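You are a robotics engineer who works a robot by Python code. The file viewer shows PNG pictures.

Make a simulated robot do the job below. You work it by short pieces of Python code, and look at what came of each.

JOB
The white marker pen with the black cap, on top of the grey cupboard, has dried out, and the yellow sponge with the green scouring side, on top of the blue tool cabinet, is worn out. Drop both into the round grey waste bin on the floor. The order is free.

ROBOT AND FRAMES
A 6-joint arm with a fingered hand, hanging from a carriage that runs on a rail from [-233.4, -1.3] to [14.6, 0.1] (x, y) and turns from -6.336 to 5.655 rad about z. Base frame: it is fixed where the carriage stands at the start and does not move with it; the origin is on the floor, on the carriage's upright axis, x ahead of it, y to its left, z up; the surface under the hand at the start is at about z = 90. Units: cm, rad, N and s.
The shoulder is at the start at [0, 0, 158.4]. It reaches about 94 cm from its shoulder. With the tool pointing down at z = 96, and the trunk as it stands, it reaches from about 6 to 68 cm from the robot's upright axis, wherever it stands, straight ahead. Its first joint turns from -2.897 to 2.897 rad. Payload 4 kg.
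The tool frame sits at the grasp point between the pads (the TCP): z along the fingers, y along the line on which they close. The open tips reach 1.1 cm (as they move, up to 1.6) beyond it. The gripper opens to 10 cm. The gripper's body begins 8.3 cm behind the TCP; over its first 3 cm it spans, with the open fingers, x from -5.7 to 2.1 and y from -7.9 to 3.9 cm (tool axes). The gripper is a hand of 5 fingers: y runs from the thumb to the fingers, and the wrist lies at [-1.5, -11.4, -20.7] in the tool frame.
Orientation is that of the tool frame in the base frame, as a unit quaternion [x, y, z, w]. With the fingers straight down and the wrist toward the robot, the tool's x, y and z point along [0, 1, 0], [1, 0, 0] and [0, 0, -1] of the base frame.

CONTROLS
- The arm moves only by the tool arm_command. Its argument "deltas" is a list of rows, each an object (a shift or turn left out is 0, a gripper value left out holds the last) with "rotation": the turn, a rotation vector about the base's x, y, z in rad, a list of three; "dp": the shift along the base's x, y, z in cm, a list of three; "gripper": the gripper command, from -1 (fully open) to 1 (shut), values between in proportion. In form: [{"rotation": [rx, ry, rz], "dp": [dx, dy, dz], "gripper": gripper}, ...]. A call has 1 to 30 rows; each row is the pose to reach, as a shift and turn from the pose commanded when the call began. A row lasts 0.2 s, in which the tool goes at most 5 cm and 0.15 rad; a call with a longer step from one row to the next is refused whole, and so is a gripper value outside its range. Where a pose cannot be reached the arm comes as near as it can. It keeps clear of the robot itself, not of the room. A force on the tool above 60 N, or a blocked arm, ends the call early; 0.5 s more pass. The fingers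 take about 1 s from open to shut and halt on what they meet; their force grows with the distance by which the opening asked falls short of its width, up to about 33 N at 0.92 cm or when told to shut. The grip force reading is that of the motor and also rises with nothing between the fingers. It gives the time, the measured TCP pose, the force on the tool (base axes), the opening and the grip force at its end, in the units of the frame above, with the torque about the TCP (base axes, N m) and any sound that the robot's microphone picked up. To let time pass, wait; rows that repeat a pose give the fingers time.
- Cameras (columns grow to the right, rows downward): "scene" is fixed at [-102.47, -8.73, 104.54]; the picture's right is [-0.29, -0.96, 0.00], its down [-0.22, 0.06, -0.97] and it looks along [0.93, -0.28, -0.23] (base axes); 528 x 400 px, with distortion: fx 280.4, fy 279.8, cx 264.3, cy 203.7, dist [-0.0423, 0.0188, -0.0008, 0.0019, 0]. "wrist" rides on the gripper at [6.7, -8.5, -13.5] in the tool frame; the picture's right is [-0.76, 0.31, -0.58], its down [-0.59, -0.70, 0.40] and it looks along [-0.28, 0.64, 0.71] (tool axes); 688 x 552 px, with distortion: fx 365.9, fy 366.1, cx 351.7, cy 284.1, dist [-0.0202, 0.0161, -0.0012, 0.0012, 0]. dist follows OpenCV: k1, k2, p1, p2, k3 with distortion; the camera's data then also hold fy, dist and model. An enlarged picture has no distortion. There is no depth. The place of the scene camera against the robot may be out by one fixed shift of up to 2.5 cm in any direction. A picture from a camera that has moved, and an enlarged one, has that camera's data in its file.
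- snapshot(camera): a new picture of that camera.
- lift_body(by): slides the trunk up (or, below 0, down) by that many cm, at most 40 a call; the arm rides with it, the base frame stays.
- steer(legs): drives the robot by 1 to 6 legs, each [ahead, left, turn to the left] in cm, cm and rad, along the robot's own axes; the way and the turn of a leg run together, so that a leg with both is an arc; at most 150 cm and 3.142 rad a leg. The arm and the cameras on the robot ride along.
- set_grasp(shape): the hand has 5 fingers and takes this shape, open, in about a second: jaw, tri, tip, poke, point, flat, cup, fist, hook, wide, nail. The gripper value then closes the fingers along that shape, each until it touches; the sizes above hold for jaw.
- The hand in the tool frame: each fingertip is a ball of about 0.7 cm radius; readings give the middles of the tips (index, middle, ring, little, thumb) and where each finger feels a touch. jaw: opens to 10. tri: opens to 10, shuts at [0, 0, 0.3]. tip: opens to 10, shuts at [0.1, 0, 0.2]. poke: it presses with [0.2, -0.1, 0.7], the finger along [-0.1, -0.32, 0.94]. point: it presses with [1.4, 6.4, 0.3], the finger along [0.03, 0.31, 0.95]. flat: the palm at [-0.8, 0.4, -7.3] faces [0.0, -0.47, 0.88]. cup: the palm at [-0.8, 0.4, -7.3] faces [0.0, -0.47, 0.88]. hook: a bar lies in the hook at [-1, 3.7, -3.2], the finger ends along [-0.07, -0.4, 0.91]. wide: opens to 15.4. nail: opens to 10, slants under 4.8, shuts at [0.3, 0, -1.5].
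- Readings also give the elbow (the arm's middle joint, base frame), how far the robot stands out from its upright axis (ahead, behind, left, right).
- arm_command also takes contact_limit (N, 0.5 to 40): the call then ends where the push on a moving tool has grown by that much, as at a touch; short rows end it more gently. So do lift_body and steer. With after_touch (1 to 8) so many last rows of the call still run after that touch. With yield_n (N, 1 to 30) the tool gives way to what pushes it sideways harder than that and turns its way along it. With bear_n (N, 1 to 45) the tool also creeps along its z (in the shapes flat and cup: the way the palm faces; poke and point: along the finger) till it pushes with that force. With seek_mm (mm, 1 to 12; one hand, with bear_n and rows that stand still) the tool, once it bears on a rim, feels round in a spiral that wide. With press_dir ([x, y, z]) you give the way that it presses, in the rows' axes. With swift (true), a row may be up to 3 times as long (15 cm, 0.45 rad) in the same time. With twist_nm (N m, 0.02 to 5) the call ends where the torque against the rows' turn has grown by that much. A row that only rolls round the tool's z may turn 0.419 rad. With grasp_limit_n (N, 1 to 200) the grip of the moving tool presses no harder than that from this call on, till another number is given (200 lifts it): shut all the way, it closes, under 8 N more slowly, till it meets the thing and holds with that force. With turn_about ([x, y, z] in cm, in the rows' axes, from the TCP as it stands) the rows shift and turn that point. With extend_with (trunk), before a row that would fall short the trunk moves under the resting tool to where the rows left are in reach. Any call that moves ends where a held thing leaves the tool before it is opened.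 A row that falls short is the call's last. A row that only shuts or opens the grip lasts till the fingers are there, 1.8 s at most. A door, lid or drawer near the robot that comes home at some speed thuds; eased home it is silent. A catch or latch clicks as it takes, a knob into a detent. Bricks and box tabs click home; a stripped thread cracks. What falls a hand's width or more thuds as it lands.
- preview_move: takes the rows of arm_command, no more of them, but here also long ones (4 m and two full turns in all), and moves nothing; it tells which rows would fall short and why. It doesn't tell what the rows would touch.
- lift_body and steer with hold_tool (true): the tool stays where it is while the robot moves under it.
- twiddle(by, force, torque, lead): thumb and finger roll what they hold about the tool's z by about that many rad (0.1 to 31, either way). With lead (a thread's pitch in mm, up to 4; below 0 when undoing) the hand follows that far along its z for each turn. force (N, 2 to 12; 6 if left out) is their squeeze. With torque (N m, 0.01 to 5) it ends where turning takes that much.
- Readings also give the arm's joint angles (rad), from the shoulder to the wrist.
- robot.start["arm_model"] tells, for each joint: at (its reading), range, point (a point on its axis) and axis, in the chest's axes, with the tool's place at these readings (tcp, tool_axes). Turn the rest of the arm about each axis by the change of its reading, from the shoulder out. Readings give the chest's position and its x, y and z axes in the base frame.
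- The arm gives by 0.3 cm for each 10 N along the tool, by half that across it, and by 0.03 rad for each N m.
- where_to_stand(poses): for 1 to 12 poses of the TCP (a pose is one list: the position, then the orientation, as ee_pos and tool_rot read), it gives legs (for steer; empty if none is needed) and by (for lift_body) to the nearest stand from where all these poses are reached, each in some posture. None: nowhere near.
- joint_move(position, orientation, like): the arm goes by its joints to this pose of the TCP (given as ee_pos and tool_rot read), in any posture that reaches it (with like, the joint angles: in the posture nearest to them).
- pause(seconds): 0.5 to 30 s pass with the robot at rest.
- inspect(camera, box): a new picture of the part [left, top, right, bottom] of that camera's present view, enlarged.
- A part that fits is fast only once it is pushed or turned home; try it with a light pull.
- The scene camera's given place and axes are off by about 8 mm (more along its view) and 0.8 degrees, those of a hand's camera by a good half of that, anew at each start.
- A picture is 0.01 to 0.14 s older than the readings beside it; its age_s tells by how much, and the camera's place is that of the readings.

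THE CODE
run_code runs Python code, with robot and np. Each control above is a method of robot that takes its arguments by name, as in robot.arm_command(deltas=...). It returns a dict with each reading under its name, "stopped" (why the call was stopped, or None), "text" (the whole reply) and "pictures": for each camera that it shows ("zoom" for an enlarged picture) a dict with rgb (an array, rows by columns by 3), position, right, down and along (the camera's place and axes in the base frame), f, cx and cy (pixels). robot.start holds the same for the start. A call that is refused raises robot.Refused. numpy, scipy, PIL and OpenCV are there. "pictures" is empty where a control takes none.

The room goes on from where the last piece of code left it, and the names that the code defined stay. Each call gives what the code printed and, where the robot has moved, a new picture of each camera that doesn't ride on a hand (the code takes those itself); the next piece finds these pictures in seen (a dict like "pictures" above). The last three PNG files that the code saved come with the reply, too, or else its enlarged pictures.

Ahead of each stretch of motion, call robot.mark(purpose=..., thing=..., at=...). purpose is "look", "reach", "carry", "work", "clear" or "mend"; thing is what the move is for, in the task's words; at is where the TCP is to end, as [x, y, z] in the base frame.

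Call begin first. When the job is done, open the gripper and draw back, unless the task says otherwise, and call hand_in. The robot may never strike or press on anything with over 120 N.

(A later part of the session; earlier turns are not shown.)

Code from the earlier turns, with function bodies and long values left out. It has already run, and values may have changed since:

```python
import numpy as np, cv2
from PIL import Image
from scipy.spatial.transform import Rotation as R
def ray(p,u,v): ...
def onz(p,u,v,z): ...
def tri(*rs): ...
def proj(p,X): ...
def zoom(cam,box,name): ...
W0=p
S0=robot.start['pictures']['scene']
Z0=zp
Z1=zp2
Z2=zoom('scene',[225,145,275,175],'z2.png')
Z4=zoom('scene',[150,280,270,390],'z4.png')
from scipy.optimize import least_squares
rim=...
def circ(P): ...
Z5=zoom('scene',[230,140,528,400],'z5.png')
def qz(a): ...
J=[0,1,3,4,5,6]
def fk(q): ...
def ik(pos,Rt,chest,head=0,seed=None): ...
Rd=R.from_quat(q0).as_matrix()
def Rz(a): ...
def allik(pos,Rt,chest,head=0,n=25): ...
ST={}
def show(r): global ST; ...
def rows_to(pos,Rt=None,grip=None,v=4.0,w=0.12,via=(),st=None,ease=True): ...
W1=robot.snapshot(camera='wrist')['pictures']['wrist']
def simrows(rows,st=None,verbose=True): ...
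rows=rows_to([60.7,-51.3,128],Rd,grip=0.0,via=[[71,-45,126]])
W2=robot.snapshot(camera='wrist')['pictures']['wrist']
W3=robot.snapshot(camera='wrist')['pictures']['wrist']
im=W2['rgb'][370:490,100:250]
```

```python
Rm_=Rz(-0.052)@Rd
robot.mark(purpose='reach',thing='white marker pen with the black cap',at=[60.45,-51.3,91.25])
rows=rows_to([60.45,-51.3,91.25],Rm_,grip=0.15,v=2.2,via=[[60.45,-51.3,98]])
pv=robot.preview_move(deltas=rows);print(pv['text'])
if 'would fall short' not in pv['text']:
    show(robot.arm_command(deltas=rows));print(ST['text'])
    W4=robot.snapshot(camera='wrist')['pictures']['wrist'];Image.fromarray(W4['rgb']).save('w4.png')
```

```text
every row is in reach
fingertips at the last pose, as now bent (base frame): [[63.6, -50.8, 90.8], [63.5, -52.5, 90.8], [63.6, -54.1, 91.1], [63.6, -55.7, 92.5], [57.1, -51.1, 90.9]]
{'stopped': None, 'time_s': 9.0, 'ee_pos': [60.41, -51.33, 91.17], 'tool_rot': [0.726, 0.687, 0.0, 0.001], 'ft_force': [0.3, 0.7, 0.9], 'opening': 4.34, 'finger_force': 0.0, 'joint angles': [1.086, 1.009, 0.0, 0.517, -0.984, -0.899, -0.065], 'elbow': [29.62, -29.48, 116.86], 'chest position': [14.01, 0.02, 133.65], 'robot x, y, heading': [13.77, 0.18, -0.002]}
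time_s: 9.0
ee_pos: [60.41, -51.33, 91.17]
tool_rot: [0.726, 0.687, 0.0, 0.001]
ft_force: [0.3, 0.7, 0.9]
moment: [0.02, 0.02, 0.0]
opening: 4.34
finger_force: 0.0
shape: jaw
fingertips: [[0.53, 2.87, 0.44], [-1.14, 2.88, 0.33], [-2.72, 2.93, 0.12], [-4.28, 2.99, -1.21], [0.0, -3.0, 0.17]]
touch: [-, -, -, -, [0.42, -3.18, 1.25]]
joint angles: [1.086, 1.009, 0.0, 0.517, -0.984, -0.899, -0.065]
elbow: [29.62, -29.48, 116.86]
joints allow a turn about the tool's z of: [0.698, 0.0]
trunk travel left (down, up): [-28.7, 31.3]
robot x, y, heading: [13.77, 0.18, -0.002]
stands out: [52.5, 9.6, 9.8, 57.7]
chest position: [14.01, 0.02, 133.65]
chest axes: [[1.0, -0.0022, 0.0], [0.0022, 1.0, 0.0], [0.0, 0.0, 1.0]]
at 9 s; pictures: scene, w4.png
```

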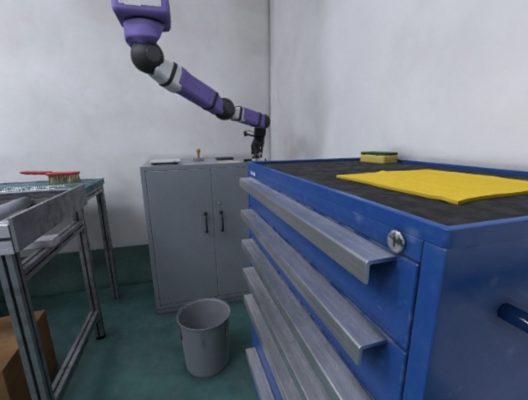

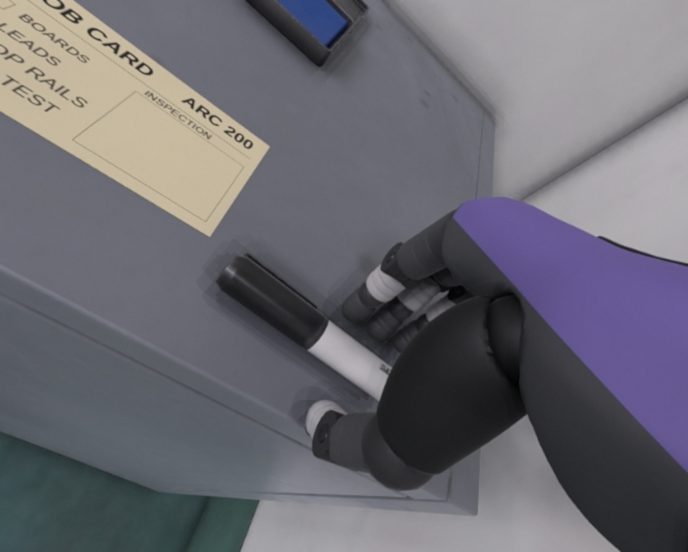

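```python
robot.mark(purpose='reach',thing='white marker pen with the black cap',at=[60.41,-51.33,91.25])
show(robot.arm_command(deltas=[{'dp':[0,0,0.08],'gripper':1}],grasp_limit_n=12));print(ST['text'])
W5=robot.snapshot(camera='wrist')['pictures']['wrist'];Image.fromarray(W5['rgb']).save('w5.png')
```

```text
{'stopped': None, 'time_s': 10.9, 'ee_pos': [60.41, -51.3, 91.3], 'tool_rot': [0.726, 0.687, 0.0, 0.001], 'ft_force': [-0.5, -0.1, 0.0], 'opening': 1.2, 'finger_force': 12.0, 'joint angles': [1.086, 1.005, 0.0, 0.525, -0.988, -0.902, -0.058], 'elbow': [29.32, -29.25, 117.07], 'chest position': [14.01, 0.02, 133.64], 'robot x, y, heading': [13.77, 0.18, -0.002]}
time_s: 10.9
ee_pos: [60.41, -51.3, 91.3]
tool_rot: [0.726, 0.687, 0.0, 0.001]
ft_force: [-0.5, -0.1, 0.0]
moment: [0.0, 0.02, -0.02]
opening: 1.2
finger_force: 12.0
shape: jaw
fingertips: [[0.67, 1.31, 0.35], [-1.03, 1.08, 0.4], [-2.79, 0.69, 0.1], [-4.27, 0.88, -1.15], [0.14, -1.44, 0.25]]
touch: [[0.69, 0.93, 0.41], [-1.02, 0.62, 0.53], -, -, [-0.16, -1.03, 0.32]]
joint angles: [1.086, 1.005, 0.0, 0.525, -0.988, -0.902, -0.058]
elbow: [29.32, -29.25, 117.07]
joints allow a turn about the tool's z of: [0.698, 0.0]
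trunk travel left (down, up): [-28.7, 31.3]
robot x, y, heading: [13.77, 0.18, -0.002]
stands out: [51.1, 9.6, 9.8, 57.6]
chest position: [14.01, 0.02, 133.64]
chest axes: [[1.0, -0.0022, 0.0], [0.0022, 1.0, 0.0], [0.0, 0.0, 1.0]]
at 11 s; pictures: scene, w5.png
```

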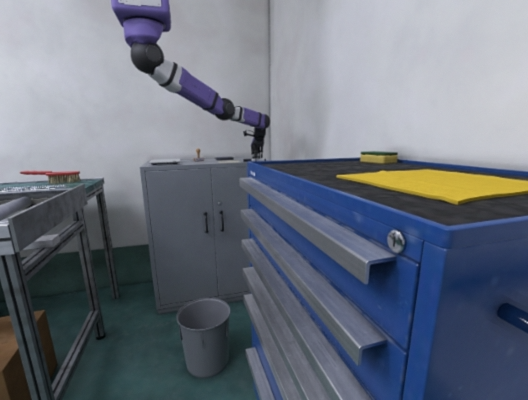

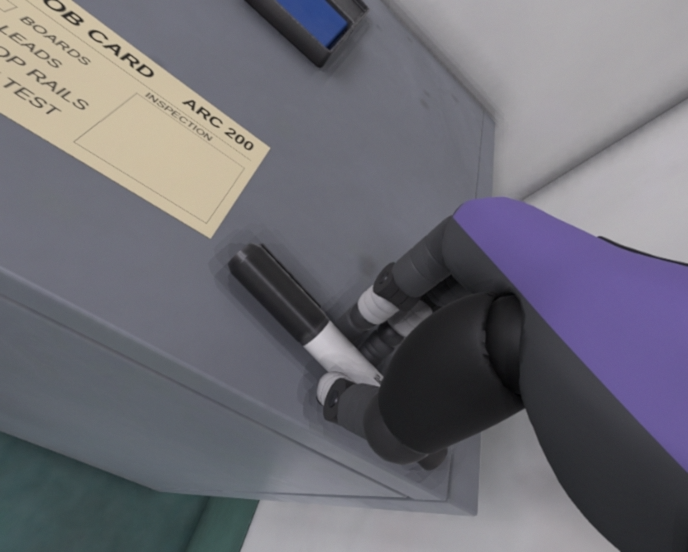

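```python
print('bench feet',onz(S0,100,338,0),onz(S0,116,298,0))
f=onz(S0,100,338,0);o,d=ray(S0,84,186);print('bench top',o+d*(f[0]-o[0])/d[0])
# room corner (vertical line)
def vline(*rs):
    A=[];b=[]
    for o,d in rs:
        n=np.array([-d[1],d[0]]);n/=np.linalg.norm(n);A.append(n);b.append(n@o[:2])
    return np.linalg.lstsq(np.array(A),np.array(b),rcond=None)[0]
print('corner',vline(ray(W3,600,173),ray(W2,600,173),ray(W1,670,250),ray(W0,670,252),ray(W5,600,155)), vline(ray(W3,600,173),ray(S0,270,100)))
print('cupboard back corner',onz(W3,439,185,90),onz(W2,346,259,90),'front',onz(W3,346,514,90))
print('scene proj of card corner',proj(Z2,[62.58,-43.46,90.0]),'seen',(166,217))
for cx,yaw,end in ((14,-1.45,[13.5,-14.6,55]),(14,-0.7,[35,-14.6,55])):
    rows=rows_to(end,Rz(yaw)@Rd,via=[[60.4,-51.3,112],[end[0]+3,-25,104]],v=4.2)
    print(len(rows));simrows(rows);print(robot.preview_move(deltas=rows)['text'])
```

```text
8.13]
3 [ 56.95 -49.19  99.36] [ 1.13  0.92  0.    1.02 -1.47 -1.06  0.63] 0.12 elb [ 27.61 -28.76 114.2 ] wr [ 38.15 -51.04 119.68] [ 45.5  -48.41 119.98]
4 [ 54.65 -47.75 100.8 ] [ 1.14  0.88  0.    1.11 -1.47 -1.08  0.69] 2.89 elb [ 27.02 -28.07 112.82] wr [ 37.26 -50.17 119.48] [ 44.62 -47.59 119.81]
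5 [ 51.95 -46.05 101.66] [ 1.15  0.77  0.    1.29 -1.47 -1.1   0.76] 5.53 elb [ 25.66 -26.12 109.71] wr [ 35.35 -47.82 118.24] [ 42.73 -45.32 118.64]
6 [ 49.   -44.16 101.98] [ 1.17  0.63  0.    1.53 -1.47 -1.11  0.82] 7.62 elb [ 23.55 -22.84 105.75] wr [ 32.37 -43.97 116.4 ] [ 39.8  -41.6  116.86]
7 [ 45.91 -42.14 101.77] [ 1.21  0.48  0.    1.75 -1.47 -1.12  0.86] 9.0 elb [ 21.2  -18.98 102.36] wr [ 29.02 -39.65 114.58] [ 36.51 -37.5  115.09]
8 [ 42.76 -40.04 101.1 ] [ 1.25  0.33  0.    1.93 -1.47 -1.14  0.89] 9.73 elb [ 18.95 -14.88  99.8 ] wr [ 25.73 -35.34 112.95] [ 33.3  -33.49 113.48]
9 [ 39.6  -37.9   99.98] [ 1.3   0.2   0.    2.08 -1.47 -1.14  0.91] 9.87 elb [ 16.96 -10.64  98.01] wr [ 22.65 -31.19 111.53] [ 30.3  -29.71 112.07]
10 [ 36.5  -35.75  98.46] [ 1.36  0.08  0.    2.21 -1.47 -1.15  0.9 ] 9.47 elb [15.37 -6.36 96.91] wr [ 19.84 -27.28 110.33] [ 27.57 -26.26 110.87]
11 [ 33.5  -33.61  96.58] [ 1.43 -0.04  0.    2.3  -1.47 -1.15  0.89] 8.62 elb [14.32 -2.2  96.4 ] wr [ 17.34 -23.7  109.29] [ 25.12 -23.25 109.82]
12 [ 30.65 -31.52  94.35] [ 1.51 -0.15  0.    2.36 -1.47 -1.14  0.85] 7.4 elb [13.92  1.68 96.37] wr [ 15.14 -20.53 108.34] [ 22.93 -20.75 108.83]
13 [ 27.97 -29.5   91.83] [ 1.61 -0.24  0.    2.39 -1.47 -1.13  0.8 ] 5.93 elb [14.24  5.12 96.69] wr [ 13.2  -17.76 107.34] [ 20.92 -18.79 107.79]
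14 [ 25.51 -27.56  89.06] [ 1.74 -0.32  0.    2.4  -1.47 -1.1   0.73] 4.32 elb [15.34  7.97 97.22] wr [ 11.44 -15.32 106.15] [ 18.98 -17.31 106.56]
15 [ 23.29 -25.74  86.09] [ 1.88 -0.39  0.    2.38 -1.47 -1.06  0.62] 2.74 elb [17.27 10.13 97.88] wr [  9.8  -13.03 104.64] [ 16.96 -16.12 104.98]
16 [ 21.32 -24.04  82.96] [ 2.06 -0.45  0.    2.33 -1.47 -1.02  0.48] 1.34 elb [20.09 11.41 98.64] wr [  8.36 -10.58 102.67] [ 14.84 -14.92 102.93]
17 [ 19.6  -22.48  79.73] [ 2.27 -0.52  0.    2.26 -1.47 -0.96  0.28] 0.29 elb [23.78 11.48 99.51] wr [  7.4   -7.73 100.16] [ 12.79 -13.38 100.31]
18 [ 18.15 -21.06  76.46] [ 2.48 -0.58  0.    2.17 -1.4  -0.93  0.02] 0.0 elb [ 27.72  10.6  100.6 ] wr [ 7.92 -4.68 97.13] [ 11.59 -11.58  97.15]
19 [ 16.93 -19.79  73.21] [ 2.69 -0.63  0.    2.06 -1.35 -0.91 -0.23] 0.0 elb [ 30.87   8.19 101.39] wr [ 9.11 -2.36 94.13] [10.93 -9.95 93.9 ]
20 [ 15.95 -18.66  70.02] [ 2.86 -0.65  0.    1.94 -1.29 -0.9  -0.45] 0.22 elb [ 32.63   5.32 101.75] wr [10.51 -0.98 91.33] [10.59 -8.77 90.75]
21 [ 15.18 -17.68  66.96] [ 2.86 -0.65  0.    1.84 -1.12 -0.86 -0.61] 0.88 elb [ 32.73   5.35 101.82] wr [11.78 -0.62 89.04] [10.66 -8.24 87.78]
22 [ 14.58 -16.83  64.06] [ 2.86 -0.64  0.    1.74 -0.99 -0.8  -0.73] 1.34 elb [ 32.43   5.26 101.63] wr [12.69 -0.36 86.92] [10.79 -7.67 84.96]
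23 [ 14.15 -16.1   61.38] [ 2.86 -0.62  0.    1.64 -0.89 -0.74 -0.81] 1.68 elb [ 31.85   5.1  101.28] wr [13.34 -0.18 84.94] [10.96 -7.15 82.35]
24 [ 13.84 -15.49  58.95] [ 2.86 -0.6   0.    1.54 -0.81 -0.68 -0.87] 1.93 elb [ 31.1    4.89 100.84] wr [13.8  -0.04 83.13] [11.17 -6.69 79.98]
25 [ 13.63 -15.    56.81] [ 2.86 -0.57  0.    1.45 -0.76 -0.62 -0.91] 2.11 elb [ 30.27   4.65 100.39] wr [14.13  0.05 81.52] [11.39 -6.3  77.89]
26 [ 13.5 -14.6  55. ] [ 2.86 -0.54  0.    1.36 -0.71 -0.56 -0.94] 2.25 elb [29.42  4.41 99.95] wr [14.36  0.12 80.14] [11.62 -5.98 76.11]
would fall short: row 4, 5, 6, 7, 8, 9, 10, 11, 12, 13, 14, 15, 16, 17, 18, 19, 20, 21, 22, 23, 24, 25, 26, 27 (row 4: joint 4 at its end (1 is at the shoulder); short by 0.4 cm and 0.0 rad; another posture of the arm reaches the last pose; with extend_with the robot looks for a place from which the rows are in reach)
fingertips at the last pose, as now bent (base frame): [[14.3, -15.9, 54.6], [12.5, -15.7, 54.6], [10.8, -15.7, 55.0], [9.3, -16.0, 56.2], [13.4, -13.1, 54.7]]
24
0 [ 60.35 -51.23  93.13] [ 1.09  1.    0.    0.61 -1.05 -0.94  0.04] 0.0 elb [ 29.39 -29.4  116.62] wr [ 41.02 -51.62 113.68] [ 48.82 -51.89 113.82]
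1 [ 60.08 -50.91  95.3 ] [ 1.09  0.99  0.    0.7  -1.15 -0.98  0.18] 0.0 elb [ 29.18 -29.38 116.41] wr [ 40.76 -51.81 115.61] [ 48.54 -51.36 115.99]
2 [ 59.45 -50.17  97.66] [ 1.1   0.98  0.    0.81 -1.28 -1.02  0.35] 0.0 elb [ 28.87 -29.35 116.1 ] wr [ 40.25 -51.83 117.85] [ 47.91 -50.38 118.34]
3 [ 58.3  -48.78  99.86] [ 1.11  0.96  0.    0.95 -1.46 -1.04  0.58] 0.0 elb [ 28.45 -29.22 115.53] wr [ 39.45 -51.46 120.26] [ 46.75 -48.72 120.54]
4 [ 56.59 -46.7  101.41] [ 1.1   0.94  0.    1.01 -1.47 -1.06  0.63] 2.98 elb [ 28.4  -28.67 114.64] wr [ 39.45 -50.68 120.26] [ 46.73 -47.87 120.56]
5 [ 54.51 -44.12 101.98] [ 1.1   0.82  0.    1.2  -1.47 -1.07  0.69] 5.86 elb [ 27.45 -26.48 111.09] wr [ 38.37 -47.98 118.61] [ 45.62 -45.12 118.98]
6 [ 52.3  -41.35 101.57] [ 1.1   0.64  0.    1.48 -1.47 -1.08  0.76] 7.8 elb [ 25.34 -22.47 106.12] wr [ 35.8  -43.22 116.01] [ 43.04 -40.35 116.44]
7 [ 50.13 -38.55 100.36] [ 1.11  0.48  0.    1.71 -1.47 -1.09  0.8 ] 8.63 elb [ 23.   -18.21 102.36] wr [ 32.99 -38.48 113.63] [ 40.25 -35.65 114.1 ]
8 [ 48.06 -35.83  98.53] [ 1.12  0.33  0.    1.87 -1.47 -1.11  0.82] 8.57 elb [ 20.79 -14.15  99.81] wr [ 30.44 -34.3  111.58] [ 37.73 -31.53 112.07]
9 [ 46.13 -33.23  96.2 ] [ 1.14  0.21  0.    1.99 -1.47 -1.12  0.83] 7.8 elb [ 18.81 -10.39  98.14] wr [ 28.2  -30.72 109.81] [ 35.53 -28.06 110.3 ]
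10 [ 44.36 -30.79  93.49] [ 1.15  0.11  0.    2.07 -1.47 -1.13  0.83] 6.49 elb [17.11 -7.02 97.14] wr [ 26.26 -27.78 108.24] [ 33.63 -25.26 108.71]
11 [ 42.77 -28.52  90.49] [ 1.18  0.02  0.    2.12 -1.47 -1.13  0.82] 4.77 elb [15.71 -4.1  96.6 ] wr [ 24.57 -25.45 106.77] [ 32.   -23.12 107.22]
12 [ 41.36 -26.44  87.27] [ 1.2  -0.05  0.    2.14 -1.47 -1.13  0.8 ] 2.75 elb [14.64 -1.63 96.38] wr [ 23.06 -23.7  105.32] [ 30.57 -21.59 105.73]
13 [ 40.12 -24.54  83.91] [ 1.24 -0.11  0.    2.13 -1.47 -1.12  0.77] 0.55 elb [13.87  0.42 96.34] wr [ 21.64 -22.42 103.81] [ 29.23 -20.61 104.17]
14 [ 39.05 -22.83  80.47] [ 1.23 -0.25  0.    2.11 -1.12 -1.1   0.44] 0.0 elb [12.11  5.37 96.77] wr [ 20.49 -18.2  100.21] [ 28.2  -18.89 101.17]
15 [ 38.13 -21.3   77.02] [ 1.15 -0.37  0.    2.06 -0.76 -1.02  0.14] 0.0 elb [10.05  9.02 97.66] wr [ 20.23 -14.08  97.01] [ 27.42 -17.02  97.72]
16 [ 37.37 -19.94  73.62] [ 1.07 -0.43  0.    1.99 -0.53 -0.92 -0.01] 0.0 elb [ 8.27 10.65 98.35] wr [ 20.13 -11.29  94.36] [ 26.8  -15.35  94.31]
17 [ 36.74 -18.76  70.3 ] [ 1.   -0.46  0.    1.91 -0.37 -0.81 -0.08] 0.0 elb [ 6.87 11.12 98.75] wr [20.02 -9.32 91.9 ] [ 26.31 -13.85  90.99]
18 [ 36.23 -17.73  67.13] [ 0.92 -0.47  0.    1.81 -0.26 -0.7  -0.1 ] 0.0 elb [ 5.85 10.89 98.9 ] wr [19.93 -7.86 89.54] [ 25.94 -12.54  87.82]
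19 [ 35.83 -16.85  64.15] [ 0.85 -0.47  0.    1.72 -0.17 -0.61 -0.09] 0.0 elb [ 5.18 10.19 98.86] wr [19.9  -6.76 87.3 ] [ 25.68 -11.4   84.85]
20 [ 35.52 -16.11  61.4 ] [ 0.78 -0.46  0.    1.61 -0.1  -0.51 -0.06] 0.0 elb [ 4.84  9.21 98.67] wr [19.94 -5.91 85.21] [ 25.5  -10.42  82.1 ]
21 [ 35.29 -15.49  58.94] [ 0.72 -0.43  0.    1.51 -0.04 -0.43 -0.03] 0.0 elb [ 4.82  8.09 98.4 ] wr [20.03 -5.27 83.31] [25.39 -9.6  79.64]
22 [ 35.12 -14.99  56.79] [ 0.66 -0.41  0.    1.42  0.02 -0.36  0.01] 0.0 elb [ 5.05  6.97 98.1 ] wr [20.18 -4.77 81.64] [25.33 -8.92 77.49]
23 [ 35.  -14.6  55. ] [ 0.61 -0.38  0.    1.33  0.06 -0.31  0.06] 0.0 elb [ 5.47  5.96 97.82] wr [20.35 -4.39 80.23] [25.3  -8.38 75.7 ]
would fall short: row 5, 6, 7, 8, 9, 10, 11, 12, 13, 14, 15, 16, 17, 18, 19, 20, 21 (row 5: joint 4 at its end (1 is at the shoulder); short by 3.4 cm and 0.017 rad; another posture of the arm reaches the last pose; with extend_with the robot looks for a place from which the rows are in reach)
fingertips at the last pose, as now bent (base frame): [[36.4, -15.0, 54.6], [35.0, -16.0, 54.6], [33.8, -17.2, 55.0], [32.9, -18.4, 56.2], [33.9, -13.5, 54.7]]
at 11 s; pictures: scene
```

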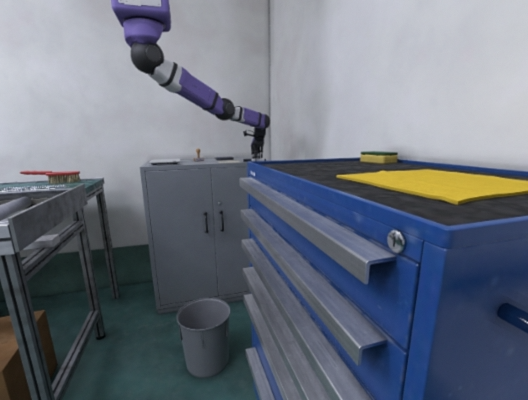

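```python
print('bench feet',onz(S0,100,338,0),onz(S0,116,298,0))
f=onz(S0,100,338,0);o,d=ray(S0,84,186);print('bench top',o+d*(f[0]-o[0])/d[0])
print('corner',vline(ray(W3,600,173),ray(W2,600,173),ray(W1,670,250),ray(W0,670,252),ray(W5,600,155)), vline(ray(W3,600,173),ray(S0,270,100)))
print('cupboard back corner',onz(W3,439,185,90),onz(W2,346,259,90),'front',onz(W3,346,514,90))
print('scene proj of card corner',proj(Z2,[62.58,-43.46,90.0]),'seen',(166,217))
from math import comb
def chest(st=None):
    st=st or ST
    return np.array(st['chest position']),st['robot x, y, heading'][2]
def fkb(q,st=None):
    ch,hd=chest(st);p_,r_,pts=fk(q);Rh=Rz(hd)
    return Rh@p_+ch,Rh@r_,(Rh@pts.T).T+ch
def jrows(qs,v=4.0,w=0.12,grip=None,st=None,verbose=True):
    st=st or ST
    C=np.array([st['joint angles']]+list(qs),float);n=len(C)-1
    t=np.linspace(0,1,300)
    Q=sum(comb(n,i)*(t**i*(1-t)**(n-i))[:,None]*C[i] for i in range(n+1))
    F=[fkb(q,st) for q in Q]
    cost=[max(np.linalg.norm(F[i+1][0]-F[i][0])/v,R.from_matrix(F[i+1][1]@F[i][1].T).magnitude()/w) for i in range(len(F)-1)]
    s=np.r_[0,np.cumsum(cost)];N=int(np.ceil(s[-1]))+2
    prof=np.minimum(1,np.minimum(np.arange(1,N+1)/3.0,np.arange(N,0,-1)/3.0));us=np.cumsum(prof)/prof.sum()
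    p0=np.array(st['ee_pos']);Ra=R.from_quat(st['tool_rot']).as_matrix()
    rows=[]
    for u in us:
        q=np.array([np.interp(u*s[-1],s,Q[:,j]) for j in range(7)])
        P,Rt,pts=fkb(q,st)
        P=P+(1-u)*(p0-F[0][0]); Rt=R.from_rotvec((1-u)*R.from_matrix(Ra@F[0][1].T).as_rotvec()).as_matrix()@Rt
        row={'dp':(P-p0).tolist(),'rotation':R.from_matrix(Rt@Ra.T).as_rotvec().tolist()}
        if grip is not None: row['gripper']=grip
        rows.append(row)
        if verbose: print(P,'z',Rt[:,2],'elb',pts[2].round(0),'wr',pts[3].round(0))
    return rows
ch,hd=chest()
qA=ik([60.0,-51,100],Rm_,ch,hd,ST['joint angles'])[0]
qB,e,_=ik([42,-38,104],Rz(-0.7)@Rd,ch,hd,qA);print(qA,qB,e)
qE,e,_=ik([33.5,-14.6,56],Rz(-0.8)@Rd,ch,hd,[0.61,-0.38,0,1.33,0.06,-0.31,0.06]);print(qE,e)
rows=jrows([qA,qB,qE]);print(len(rows));print(robot.preview_move(deltas=rows)['text'])
```

```text
bench feet [45.58 39.97  0.  ] [86.38 39.73  0.  ]
bench top [45.58 36.3  83.12]
corner [122.   -85.93] [101.88 -73.97]
cupboard back corner [103.11 -62.09  90.  ] [102.62 -61.77  90.  ] front [ 57.12 -62.19  90.  ]
scene proj of card corner [169.05 238.3 ] seen (166, 217)
[ 1.1   1.08  0.    0.67 -1.29 -1.    0.29] [ 1.2   0.26  0.    2.13 -1.47 -1.29  1.12] 10.540429903175772
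[ 0.51 -0.43  0.    1.39  0.18 -0.34  0.17] 2.8045068092393954e-14
[ 60.47 -51.24  92.61] z [ 0.01  0.   -1.  ] elb [ 29. -30. 117.] wr [ 41. -52. 113.]
[ 59.79 -50.66  94.36] z [ 0.01  0.   -1.  ] elb [ 29. -29. 115.] wr [ 40. -51. 114.]
[ 58.84 -48.35  93.12] z [ 0.04  0.01 -1.  ] elb [ 27. -26. 110.] wr [ 39. -48. 113.]
[ 58.55 -45.08  90.93] z [ 0.08  0.04 -1.  ] elb [ 26. -22. 106.] wr [ 38. -44. 110.]
[ 58.57 -41.73  88.84] z [ 0.12  0.07 -0.99] elb [ 25. -19. 103.] wr [ 37. -41. 107.]
[ 58.66 -38.35  86.8 ] z [ 0.16  0.11 -0.98] elb [ 24. -16. 101.] wr [ 37. -37. 105.]
[ 58.71 -34.97  84.74] z [ 0.2   0.14 -0.97] elb [ 22. -13. 100.] wr [ 36. -34. 102.]
[ 58.59 -31.66  82.58] z [ 0.24  0.18 -0.95] elb [ 21. -10.  98.] wr [ 35. -30. 100.]
[ 58.18 -28.51  80.24] z [ 0.27  0.21 -0.94] elb [19. -7. 97.] wr [ 35. -27.  97.]
[ 57.39 -25.61  77.67] z [ 0.29  0.23 -0.93] elb [17. -4. 97.] wr [ 34. -23.  95.]
[ 56.13 -23.08  74.91] z [ 0.3   0.24 -0.92] elb [16. -2. 96.] wr [ 33. -20.  92.]
[ 54.4  -20.95  72.06] z [ 0.3   0.24 -0.93] elb [14.  0. 96.] wr [ 31. -17.  90.]
[ 52.26 -19.22  69.22] z [ 0.28  0.22 -0.93] elb [12.  2. 96.] wr [ 30. -14.  89.]
[ 49.75 -17.83  66.49] z [ 0.25  0.2  -0.95] elb [10.  3. 97.] wr [ 28. -12.  87.]
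[ 46.95 -16.73  63.92] z [ 0.22  0.17 -0.96] elb [ 9.  4. 97.] wr [ 27. -10.  85.]
[ 43.88 -15.88  61.56] z [ 0.17  0.14 -0.98] elb [ 7.  5. 97.] wr [25. -8. 84.]
[ 40.6  -15.25  59.44] z [ 0.12  0.1  -0.99] elb [ 6.  5. 98.] wr [23. -6. 83.]
[ 37.13 -14.83  57.58] z [ 0.06  0.05 -1.  ] elb [ 5.  6. 98.] wr [22. -5. 82.]
[ 34.72 -14.66  56.49] z [ 0.02  0.02 -1.  ] elb [ 4.  6. 98.] wr [20. -4. 81.]
[ 33.5 -14.6  56. ] z [ 0. -0. -1.] elb [ 4.  6. 98.] wr [20. -3. 81.]
20
every row is in reach
fingertips at the last pose, as now bent (base frame): [[34.9, -15.1, 55.6], [33.4, -16.0, 55.6], [32.0, -17.1, 56.0], [31.0, -18.2, 57.2], [32.5, -13.4, 55.7]]
at 11 s; pictures: scene
```

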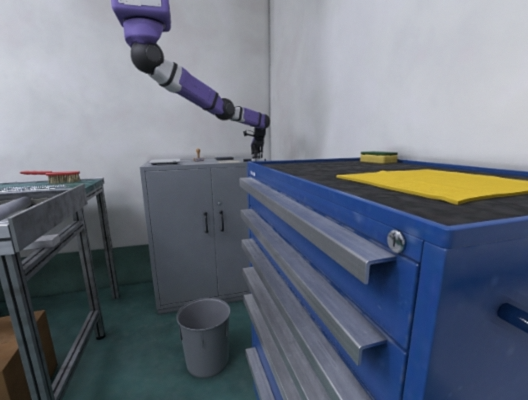

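```python
robot.mark(purpose='carry',thing='white marker pen with the black cap',at=[12.5,-14.5,33])
rows=rows_to([60.2,-51.0,98],None,v=2.2)
pv=robot.preview_move(deltas=rows);print(pv['text'])
assert 'would fall short' not in pv['text']
show(robot.arm_command(deltas=rows));print(ST.get('touch'))
W6=robot.snapshot(camera='wrist')['pictures']['wrist'];Image.fromarray(W6['rgb']).save('w6.png')
if ST['stopped'] is None and ST['opening']>0.8:
    show(robot.steer(legs=[[-20,0,0]]));print(ST.get('touch'))
    W7=robot.snapshot(camera='wrist')['pictures']['wrist'];Image.fromarray(W7['rgb']).save('w7.png')
    ch,hd=chest()
    qE,e,_=ik([12.3,-14.4,55],Rz(-0.8)@Rd,ch,hd,[0.61,-0.38,0,1.33,0.06,-0.31,0.06]);print(qE,e)
    rows=jrows([qE]);print(len(rows));print(robot.preview_move(deltas=rows)['text'])
```

```text
every row is in reach
fingertips at the last pose, as now bent (base frame): [[61.6, -50.4, 97.6], [61.1, -52.1, 97.6], [60.8, -53.8, 98.0], [60.9, -55.3, 99.2], [58.7, -50.8, 97.7]]
{'stopped': None, 'time_s': 12.1, 'ee_pos': [60.35, -50.99, 98.08], 'tool_rot': [0.727, 0.686, -0.001, 0.001], 'ft_force': [0.5, 0.5, 0.2], 'opening': 1.2, 'finger_force': 11.6, 'joint angles': [1.098, 1.052, 0.0, 0.663, -1.229, -0.984, 0.225], 'elbow': [29.57, -30.16, 118.19], 'chest position': [14.02, 0.01, 133.65], 'robot x, y, heading': [13.77, 0.18, -0.002]}
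[[0.65, 0.92, 0.3], [-0.99, 0.49, 0.44], [-2.61, 0.07, 0.11], None, [-0.02, -1.01, 0.31]]
{'stopped': None, 'time_s': 13.9, 'ee_pos': [40.49, -51.04, 97.99], 'tool_rot': [0.726, 0.688, 0.001, 0.001], 'ft_force': [0.2, 0.2, -0.8], 'opening': 1.2, 'finger_force': 12.1, 'joint angles': [1.098, 1.054, 0.0, 0.66, -1.229, -0.983, 0.225], 'elbow': [9.63, -30.59, 118.42], 'chest position': [-5.9, -0.14, 133.56], 'robot x, y, heading': [-5.75, -0.29, -0.003]}
[[0.71, 0.97, 0.23], [-0.98, 0.46, 0.44], [-2.62, 0.08, 0.1], None, [0.0, -1.04, 0.28]]
[ 0.56 -0.44  0.    1.36  0.15 -0.29  0.15] 5.5036957576653154e-14
[ 40.96 -50.43  96.94] z [ 0.01  0.01 -1.  ] elb [ 10. -30. 118.] wr [ 21. -53. 117.]
[ 41.84 -49.17  94.84] z [ 0.03  0.04 -1.  ] elb [ 10. -29. 116.] wr [ 22. -51. 115.]
[ 42.95 -47.18  91.67] z [ 0.05  0.07 -1.  ] elb [ 10. -27. 114.] wr [ 22. -49. 112.]
[ 43.81 -45.07  88.49] z [ 0.07  0.11 -0.99] elb [ 10. -26. 111.] wr [ 23. -47. 108.]
[ 44.38 -42.87  85.31] z [ 0.09  0.13 -0.99] elb [  9. -24. 109.] wr [ 23. -45. 105.]
[ 44.64 -40.59  82.14] z [ 0.1   0.16 -0.98] elb [  9. -22. 107.] wr [ 23. -42. 102.]
[ 44.55 -38.25  79.01] z [ 0.12  0.18 -0.98] elb [  8. -19. 105.] wr [ 23. -39.  99.]
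[ 44.09 -35.87  75.95] z [ 0.13  0.19 -0.97] elb [  7. -17. 103.] wr [ 22. -36.  96.]
[ 43.25 -33.47  72.97] z [ 0.14  0.2  -0.97] elb [  6. -15. 101.] wr [ 22. -33.  93.]
[ 42.02 -31.09  70.12] z [ 0.15  0.2  -0.97] elb [  5. -12. 100.] wr [ 21. -30.  91.]
[ 40.39 -28.76  67.43] z [ 0.15  0.2  -0.97] elb [  3. -10.  99.] wr [ 19. -27.  89.]
[ 38.37 -26.51  64.93] z [ 0.15  0.2  -0.97] elb [ 2. -8. 98.] wr [ 18. -24.  87.]
[ 36.   -24.38  62.66] z [ 0.14  0.18 -0.97] elb [-0. -5. 97.] wr [ 16. -21.  85.]
[ 33.29 -22.39  60.65] z [ 0.13  0.17 -0.98] elb [-2. -3. 97.] wr [ 14. -18.  83.]
[ 30.28 -20.56  58.92] z [ 0.12  0.15 -0.98] elb [-5. -1. 96.] wr [ 12. -15.  82.]
[ 27.02 -18.91  57.5 ] z [ 0.1   0.13 -0.99] elb [-7.  1. 96.] wr [  9. -12.  81.]
[ 23.54 -17.47  56.39] z [ 0.08  0.1  -0.99] elb [-9.  2. 96.] wr [ 7. -9. 81.]
[ 19.9  -16.23  55.6 ] z [ 0.06  0.07 -1.  ] elb [-12.   4.  97.] wr [ 4. -7. 80.]
[ 16.14 -15.21  55.14] z [ 0.03  0.04 -1.  ] elb [-14.   5.  98.] wr [ 1. -5. 80.]
[ 13.59 -14.65  55.01] z [ 0.01  0.01 -1.  ] elb [-16.   6.  98.] wr [-0. -4. 80.]
[ 12.3 -14.4  55. ] z [ 0. -0. -1.] elb [-16.   6.  98.] wr [-1. -3. 80.]
21
every row is in reach
fingertips at the last pose, as now bent (base frame): [[13.6, -15.0, 54.8], [12.1, -15.9, 54.7], [10.7, -16.9, 55.1], [9.7, -18.0, 56.3], [11.2, -13.3, 54.8]]
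at 14 s; pictures: scene, w6.png, w7.png
```

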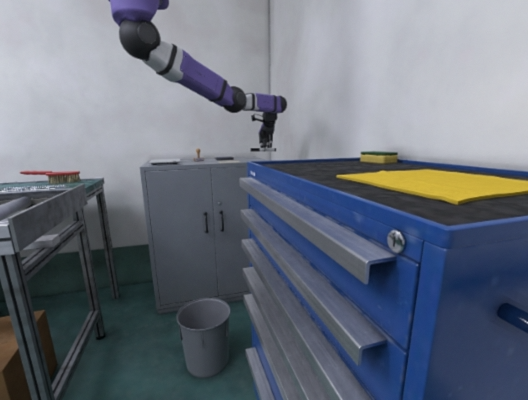

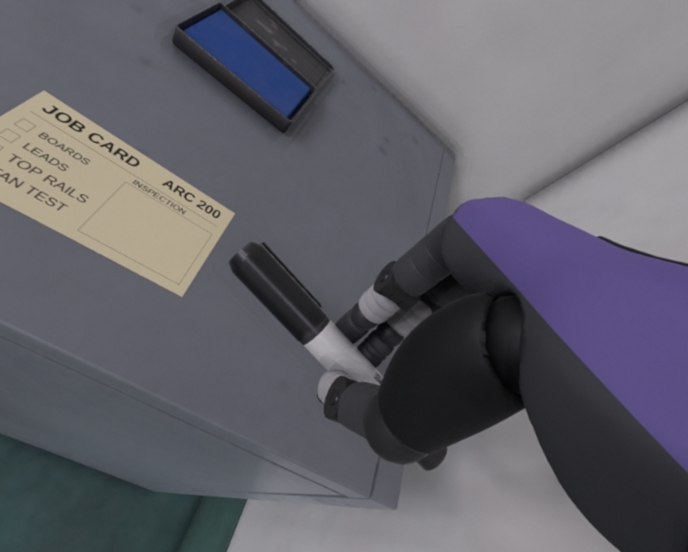

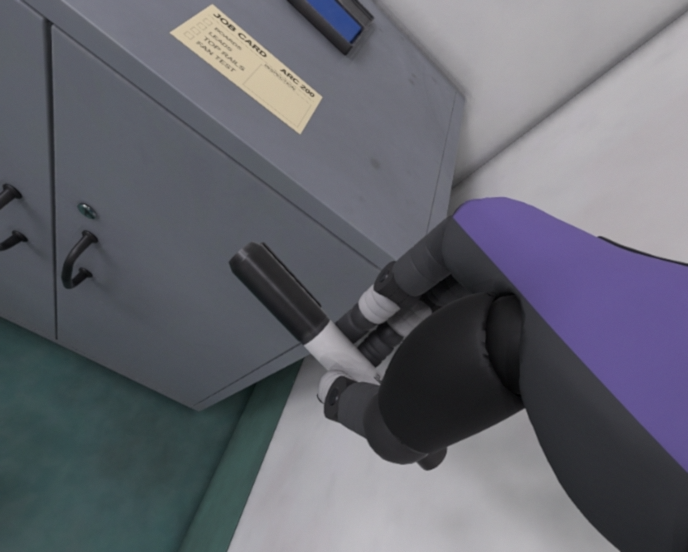

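```python
rows=rows_to([12.3,-14.4,55],Rz(-0.8)@Rd,via=[[34,-40,75]],v=4.4)
q=simrows(rows,verbose=False);print(q,len(rows))
pv=robot.preview_move(deltas=rows);print(pv['text'])
if 'would fall short' not in pv['text']:
    robot.mark(purpose='carry',thing='white marker pen with the black cap',at=[12.5,-14.5,33])
    show(robot.arm_command(deltas=rows));print(ST.get('touch'))
    W8=robot.snapshot(camera='wrist')['pictures']['wrist'];Image.fromarray(W8['rgb']).save('w8.png')
else: simrows(rows)
```

```text
[ 0.56 -0.44  0.    1.36  0.15 -0.29  0.15] 19
every row is in reach
fingertips at the last pose, as now bent (base frame): [[13.6, -15.0, 54.8], [12.1, -15.9, 54.7], [10.7, -16.9, 55.1], [9.7, -18.0, 56.3], [11.2, -13.3, 54.8]]
{'stopped': None, 'time_s': 18.3, 'ee_pos': [12.05, -14.38, 55.02], 'tool_rot': [0.927, 0.376, -0.001, 0.001], 'ft_force': [0.2, 0.2, -0.2], 'opening': 0.94, 'finger_force': 11.9, 'joint angles': [0.579, -0.442, 0.0, 1.368, 0.141, -0.29, 0.134], 'elbow': [-16.26, 6.83, 98.38], 'chest position': [-5.75, -0.18, 133.47], 'robot x, y, heading': [-5.83, 0.02, -0.002]}
[[0.66, 0.9, 0.26], [-1.05, 0.39, 0.45], [-2.7, 0.08, 0.04], None, [-0.13, -1.12, 0.29]]
at 18 s; pictures: scene, w8.png
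```

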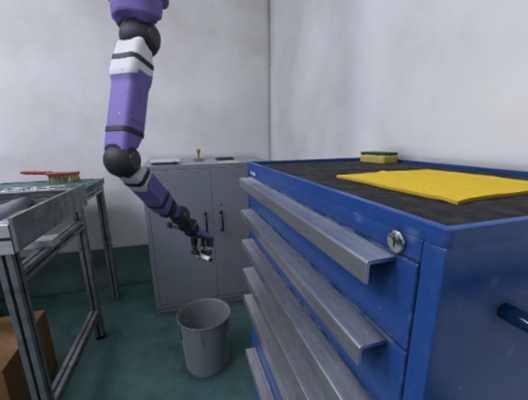

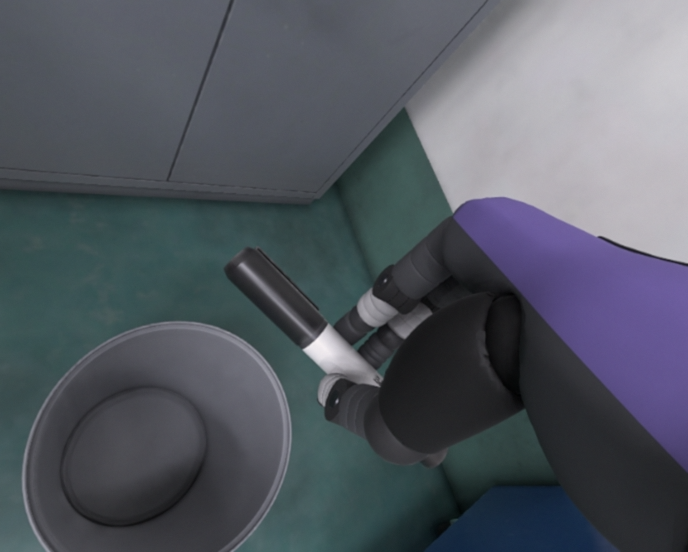

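```python
rimw=[(175,321),(220,328),(260,354),(285,392),(292,435),(283,480),(255,528),(30,520),(22,475),(33,425),(62,377),(110,339)]
botw=[(150,387),(190,400),(207,435),(195,478),(160,513),(115,526),(75,508),(61,470),(75,428),(110,397)]
for h in (25,26,27,28,29): print(h,circ([onz(W8,u,v,h) for u,v in rimw]),circ([onz(Z4,u,v,h) for u,v in rim]))
print(circ([onz(W8,u,v,0.5) for u,v in botw]))
print('cabinet',onz(W8,490,488,10),onz(W8,555,486,10),onz(W8,425,551,10))
print('wall floor',onz(W8,335,183,0),onz(W8,462,512,0))
```

```text
25 (array([ 11.47, -14.12,  12.5 ]), np.float64(0.07863296718755919)) (array([ 16.19, -14.57,  12.73]), np.float64(0.5207535362687619))
26 (array([ 11.45, -13.88,  12.21]), np.float64(0.0768211473403948)) (array([ 14.7 , -14.5 ,  12.57]), np.float64(0.5142064711691869))
27 (array([ 11.44, -13.64,  11.92]), np.float64(0.0750093281770301)) (array([ 13.21, -14.42,  12.41]), np.float64(0.5076594061247395))
28 (array([ 11.43, -13.4 ,  11.63]), np.float64(0.07319750868009933)) (array([ 11.72, -14.35,  12.25]), np.float64(0.5011123416726981))
29 (array([ 11.42, -13.16,  11.34]), np.float64(0.0713856890551181)) (array([ 10.23, -14.28,  12.09]), np.float64(0.4945652764632129))
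(array([ 11.65, -13.9 ,   9.55]), np.float64(0.20896529237065664))
cabinet [-21.67 -76.5   10.  ] [ -32.56 -102.02   10.  ] [-21.91 -52.41  10.  ]
wall floor [ 66.17 -74.83   0.  ] [-26.86 -75.71   0.  ]
at 18 s; pictures: none, as the robot has not moved
```

```python
robot.mark(purpose='carry',thing='white marker pen with the black cap',at=[12.05,-14.4,29])
show(robot.lift_body(by=-26));print(ST.get('touch'))
W9=robot.snapshot(camera='wrist')['pictures']['wrist'];Image.fromarray(W9['rgb']).save('w9.png')
if ST['stopped'] is None and np.hypot(ST['ee_pos'][0]-11.5,ST['ee_pos'][1]+13.8)<2:
    robot.mark(purpose='clear',thing='white marker pen with the black cap',at=ST['ee_pos'])
    show(robot.arm_command(deltas=[{'gripper':-0.4}]));print(ST['text'])
    W10=robot.snapshot(camera='wrist')['pictures']['wrist'];Image.fromarray(W10['rgb']).save('w10.png')
```

```text
{'stopped': None, 'time_s': 22.1, 'ee_pos': [12.06, -14.46, 29.1], 'tool_rot': [0.927, 0.376, -0.001, 0.001], 'ft_force': [-0.8, 0.2, -0.8], 'opening': 0.91, 'finger_force': 11.7, 'joint angles': [0.583, -0.438, 0.0, 1.361, 0.138, -0.288, 0.133], 'elbow': [-16.18, 7.02, 72.58], 'chest position': [-5.72, 0.04, 107.75], 'robot x, y, heading': [-5.83, 0.02, -0.002]}
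[[0.64, 0.74, 0.37], [-0.97, 0.4, 0.39], None, None, [-0.02, -1.13, 0.3]]
{'stopped': None, 'time_s': 23.6, 'ee_pos': [12.05, -14.46, 29.08], 'tool_rot': [0.927, 0.376, -0.001, 0.001], 'ft_force': [-0.4, -1.1, 0.1], 'opening': 7.12, 'finger_force': 0.0, 'joint angles': [0.583, -0.438, 0.0, 1.361, 0.136, -0.286, 0.131], 'elbow': [-16.18, 7.02, 72.58], 'chest position': [-5.72, 0.04, 107.75], 'robot x, y, heading': [-5.83, 0.02, -0.002]}
time_s: 23.6
ee_pos: [12.05, -14.46, 29.08]
tool_rot: [0.927, 0.376, -0.001, 0.001]
ft_force: [-0.4, -1.1, 0.1]
mean force: [-0.17, -0.07, -0.07]
moment: [0.02, 0.0, 0.0]
opening: 7.12
finger_force: 0.0
shape: jaw
fingertips: [[0.56, 4.2, 0.43], [-1.1, 4.18, 0.47], [-2.81, 4.2, 0.03], [-4.31, 4.25, -1.43], [0.0, -4.29, 0.3]]
joint angles: [0.583, -0.438, 0.0, 1.361, 0.136, -0.286, 0.131]
elbow: [-16.18, 7.02, 72.58]
joints allow a turn about the tool's z of: [2.793, 0.0]
trunk travel left (down, up): [-2.8, 57.2]
robot x, y, heading: [-5.83, 0.02, -0.002]
stands out: [25.9, 18.7, 14.6, 21.4]
chest position: [-5.72, 0.04, 107.75]
chest axes: [[1.0, -0.0023, 0.0], [0.0023, 1.0, 0.0], [0.0, 0.0, 1.0]]
heard: thud
at 24 s; pictures: scene, w9.png, w10.png
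```

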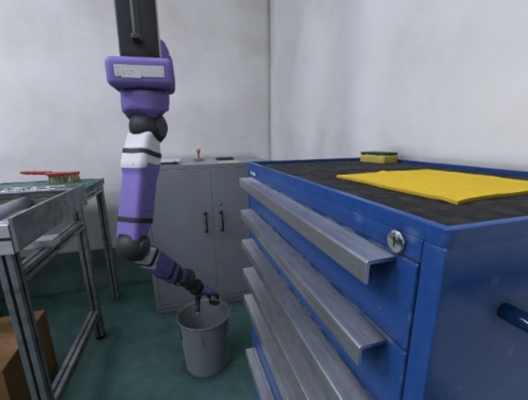

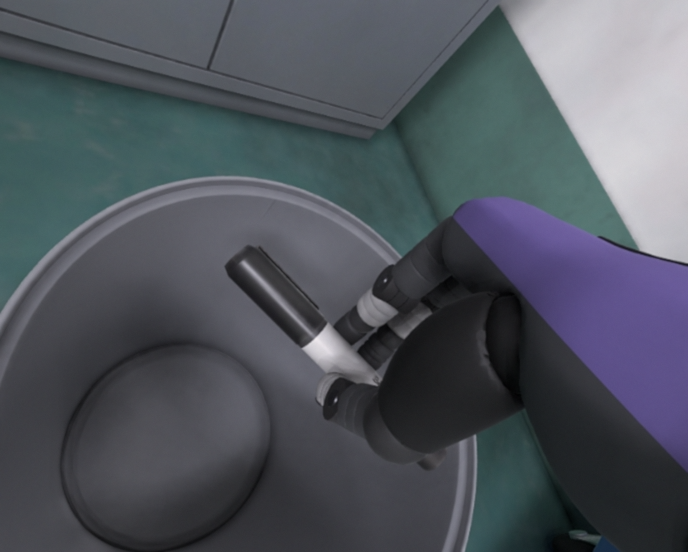

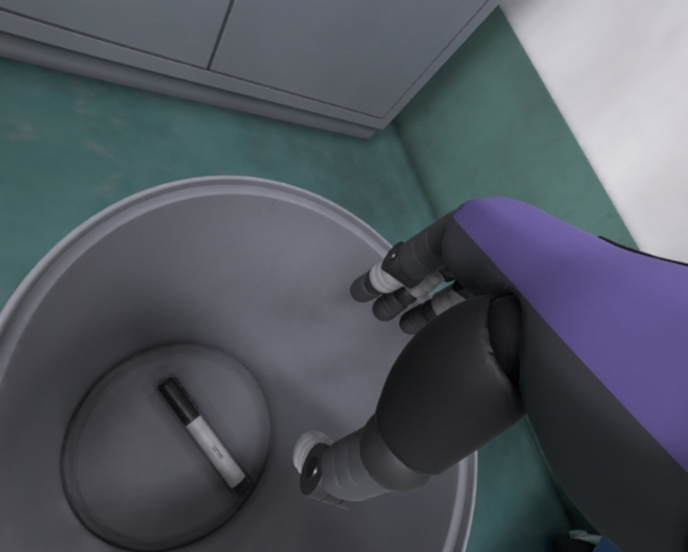

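```python
knob,_=tri(ray(W0,211,215),ray(W1,141,289),ray(W2,57,137));print('knob',knob,_)
gap,_=tri(ray(W0,108,413),ray(W7,49,22));print('gap',gap,_)
for h in (26,26.5,27,27.5): print(h,circ([onz(W8,u,v,h) for u,v in rimw])[0],circ([onz(W10,u,v,h) for u,v in [(0,313),(50,246),(120,200),(225,176),(320,196),(385,240),(477,460),(467,550)]])[0])
cor=[([62.58,-43.46,90.0],Z2,(166,217)),([60.85,-44.6,90.95],Z2,(196,203)),([60.1,-58.3,90.9],Z2,(433,194)),(knob,Z0,(240,165)),(gap,Z0,(289,232))]
def adj(p,x):
    q=dict(p);Rm=R.from_rotvec(x[3:6]).as_matrix();q['position']=p['position']+x[:3]
    for k in ('right','down','along'): q[k]=Rm@p[k]
    return q
def res(x):
    r=[]
    for X,p_,uv in cor:
        o,d=ray(adj(p_,x),*uv);r+=list(np.cross(np.array(X)-o,d)/0.2)
    for u,v in rim: r.append((np.linalg.norm(onz(adj(Z4,x),u,v,26.8)[:2]-[11.45,-13.7])-12.0)/0.6)
    return np.r_[r,x[:3]/1.2,x[3:]/0.01]
xs=least_squares(res,np.zeros(6)).x;print(xs[:3],xs[3:]*1000)
A1,A2,A5=adj(Z1,xs),adj(Z2,xs),adj(Z5,xs)
for h in (96.5,97,97.5,98):
    print(h,'front far',onz(A2,235,216,h),'near',onz(A5,392,137,h),'back far',onz(A1,230,186,h),'back',onz(A1,528,211,h),'\n   sponge',onz(A1,280,219,h-1),onz(A1,158,209,h-1),onz(A1,353,214,h-1))
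Z7=zoom('scene',[350,140,410,175],'z7.png')
```

```text
knob [ 81.68 -19.75  96.81] [0.22, 0.15, 0.19]
gap [ 57.08 -25.03  87.46] [0.11, 0.11]
26 [ 11.45 -13.88  12.21] [ 11.29 -14.05  12.66]
26.5 [ 11.45 -13.76  12.06] [ 11.28 -13.73  12.27]
27 [ 11.44 -13.64  11.92] [ 11.27 -13.42  11.89]
27.5 [ 11.43 -13.52  11.78] [ 11.25 -13.11  11.5 ]
[-0.91 -0.42 -0.59] [10.63  0.56  2.76]
96.5 front far [-14.6  -29.57  96.5 ] near [-86.93 -29.76  96.5 ] back far [-13.82 -78.2   96.5 ] back [-37.53 -79.95  96.5 ] 
   sponge [-27.35 -71.59  95.5 ] [-18.26 -69.22  95.5 ] [-26.23 -78.03  95.5 ]
97 front far [-20.55 -28.2   97.  ] near [-88.04 -28.38  97.  ] back far [-19.83 -73.57  97.  ] back [-41.94 -75.2   97.  ] 
   sponge [-31.85 -67.9   96.  ] [-23.29 -65.67  96.  ] [-30.79 -73.95  96.  ]
97.5 front far [-26.51 -26.83  97.5 ] near [-89.14 -26.99  97.5 ] back far [-25.83 -68.93  97.5 ] back [-46.36 -70.45  97.5 ] 
   sponge [-36.34 -64.21  96.5 ] [-28.33 -62.11  96.5 ] [-35.36 -69.88  96.5 ]
98 front far [-32.46 -25.46  98.  ] near [-90.24 -25.61  98.  ] back far [-31.84 -64.3   98.  ] back [-50.78 -65.7   98.  ] 
   sponge [-40.84 -60.52  97.  ] [-33.36 -58.56  97.  ] [-39.92 -65.81  97.  ]
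at 24 s; pictures: z7.png
```

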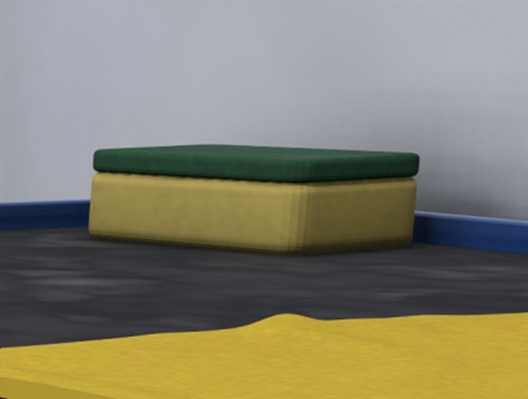

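```python
for cx in (-5.8,-15,-25,-35):
    for cz in (133,138,143,147.5):
        out=[]
        for P in ([-28.5,-63,112],[-28,-68.5,97.5]):
            q,e,pts=ik(P,Rz(-1.35)@Rd,np.array([cx,0,cz]),0,[2,1,0,0.7,-0.9,-1,0.2]);out.append((q[J],round(float(e),1)))
        print(cx,cz,out)
```

```text
-5.8 133 [(array([ 2.16,  1.28,  0.68, -1.47, -1.12,  0.74]), 3.3), (array([ 2.1 ,  1.01,  0.75, -0.96, -1.05,  0.26]), 0.0)]
-5.8 138 [(array([ 2.17,  1.11,  0.88, -1.47, -1.11,  0.75]), 2.0), (array([ 2.09,  0.96,  0.69, -0.81, -0.98,  0.09]), 0.0)]
-5.8 143 [(array([ 2.18,  0.98,  1.01, -1.47, -1.11,  0.74]), 0.0), (array([ 2.07,  0.95,  0.53, -0.66, -0.86, -0.09]), 0.0)]
-5.8 147.5 [(array([ 2.17,  0.9 ,  1.01, -1.3 , -1.1 ,  0.56]), 0.0), (array([ 2.06,  1.05,  0.18, -0.5 , -0.64, -0.28]), 0.3)]
-15 133 [(array([ 2.01,  1.2 ,  0.85, -1.47, -1.2 ,  0.9 ]), 5.9), (array([ 1.97,  0.89,  1.01, -1.03, -1.15,  0.48]), 0.0)]
-15 138 [(array([ 2.02,  1.  ,  1.09, -1.47, -1.19,  0.91]), 4.1), (array([ 1.95,  0.81,  0.98, -0.84, -1.09,  0.27]), 0.0)]
-15 143 [(array([ 2.03,  0.89,  1.19, -1.47, -1.18,  0.89]), 1.7), (array([ 1.94,  0.77,  0.89, -0.67, -1.  ,  0.1 ]), 0.0)]
-15 147.5 [(array([ 2.03,  0.8 ,  1.23, -1.41, -1.17,  0.81]), 0.0), (array([ 1.92,  0.77,  0.75, -0.54, -0.88, -0.04]), 0.0)]
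-25 133 [(array([ 1.83,  1.06,  1.12, -1.47, -1.3 ,  1.08]), 7.0), (array([ 1.8 ,  0.8 ,  1.18, -0.98, -1.25,  0.58]), 0.0)]
-25 138 [(array([ 1.84,  0.91,  1.28, -1.47, -1.29,  1.08]), 4.7), (array([ 1.78,  0.72,  1.15, -0.72, -1.18,  0.33]), 0.0)]
-25 143 [(array([ 1.85,  0.81,  1.34, -1.47, -1.28,  1.06]), 2.2), (array([ 1.76,  0.67,  1.07, -0.54, -1.08,  0.15]), 0.0)]
-25 147.5 [(array([ 1.86,  0.74,  1.37, -1.42, -1.27,  1.  ]), 0.0), (array([ 1.75,  0.66,  0.95, -0.42, -0.97,  0.03]), 0.0)]
-35 133 [(array([ 1.64,  1.01,  1.24, -1.47, -1.42,  1.24]), 6.4), (array([ 1.6 ,  0.75,  1.27, -0.69, -1.33,  0.47]), 0.0)]
-35 138 [(array([ 1.65,  0.88,  1.35, -1.47, -1.4 ,  1.23]), 4.1), (array([ 1.57,  0.67,  1.23, -0.42, -1.24,  0.22]), 0.0)]
-35 143 [(array([ 1.66,  0.79,  1.4 , -1.47, -1.39,  1.21]), 1.4), (array([ 1.56,  0.64,  1.13, -0.29, -1.12,  0.09]), 0.0)]
-35 147.5 [(array([ 1.67,  0.69,  1.44, -1.26, -1.37,  1.  ]), 0.0), (array([ 1.55,  0.63,  1.  , -0.22, -0.99,  0.02]), 0.0)]
at 24 s; pictures: none, as the robot has not moved
```

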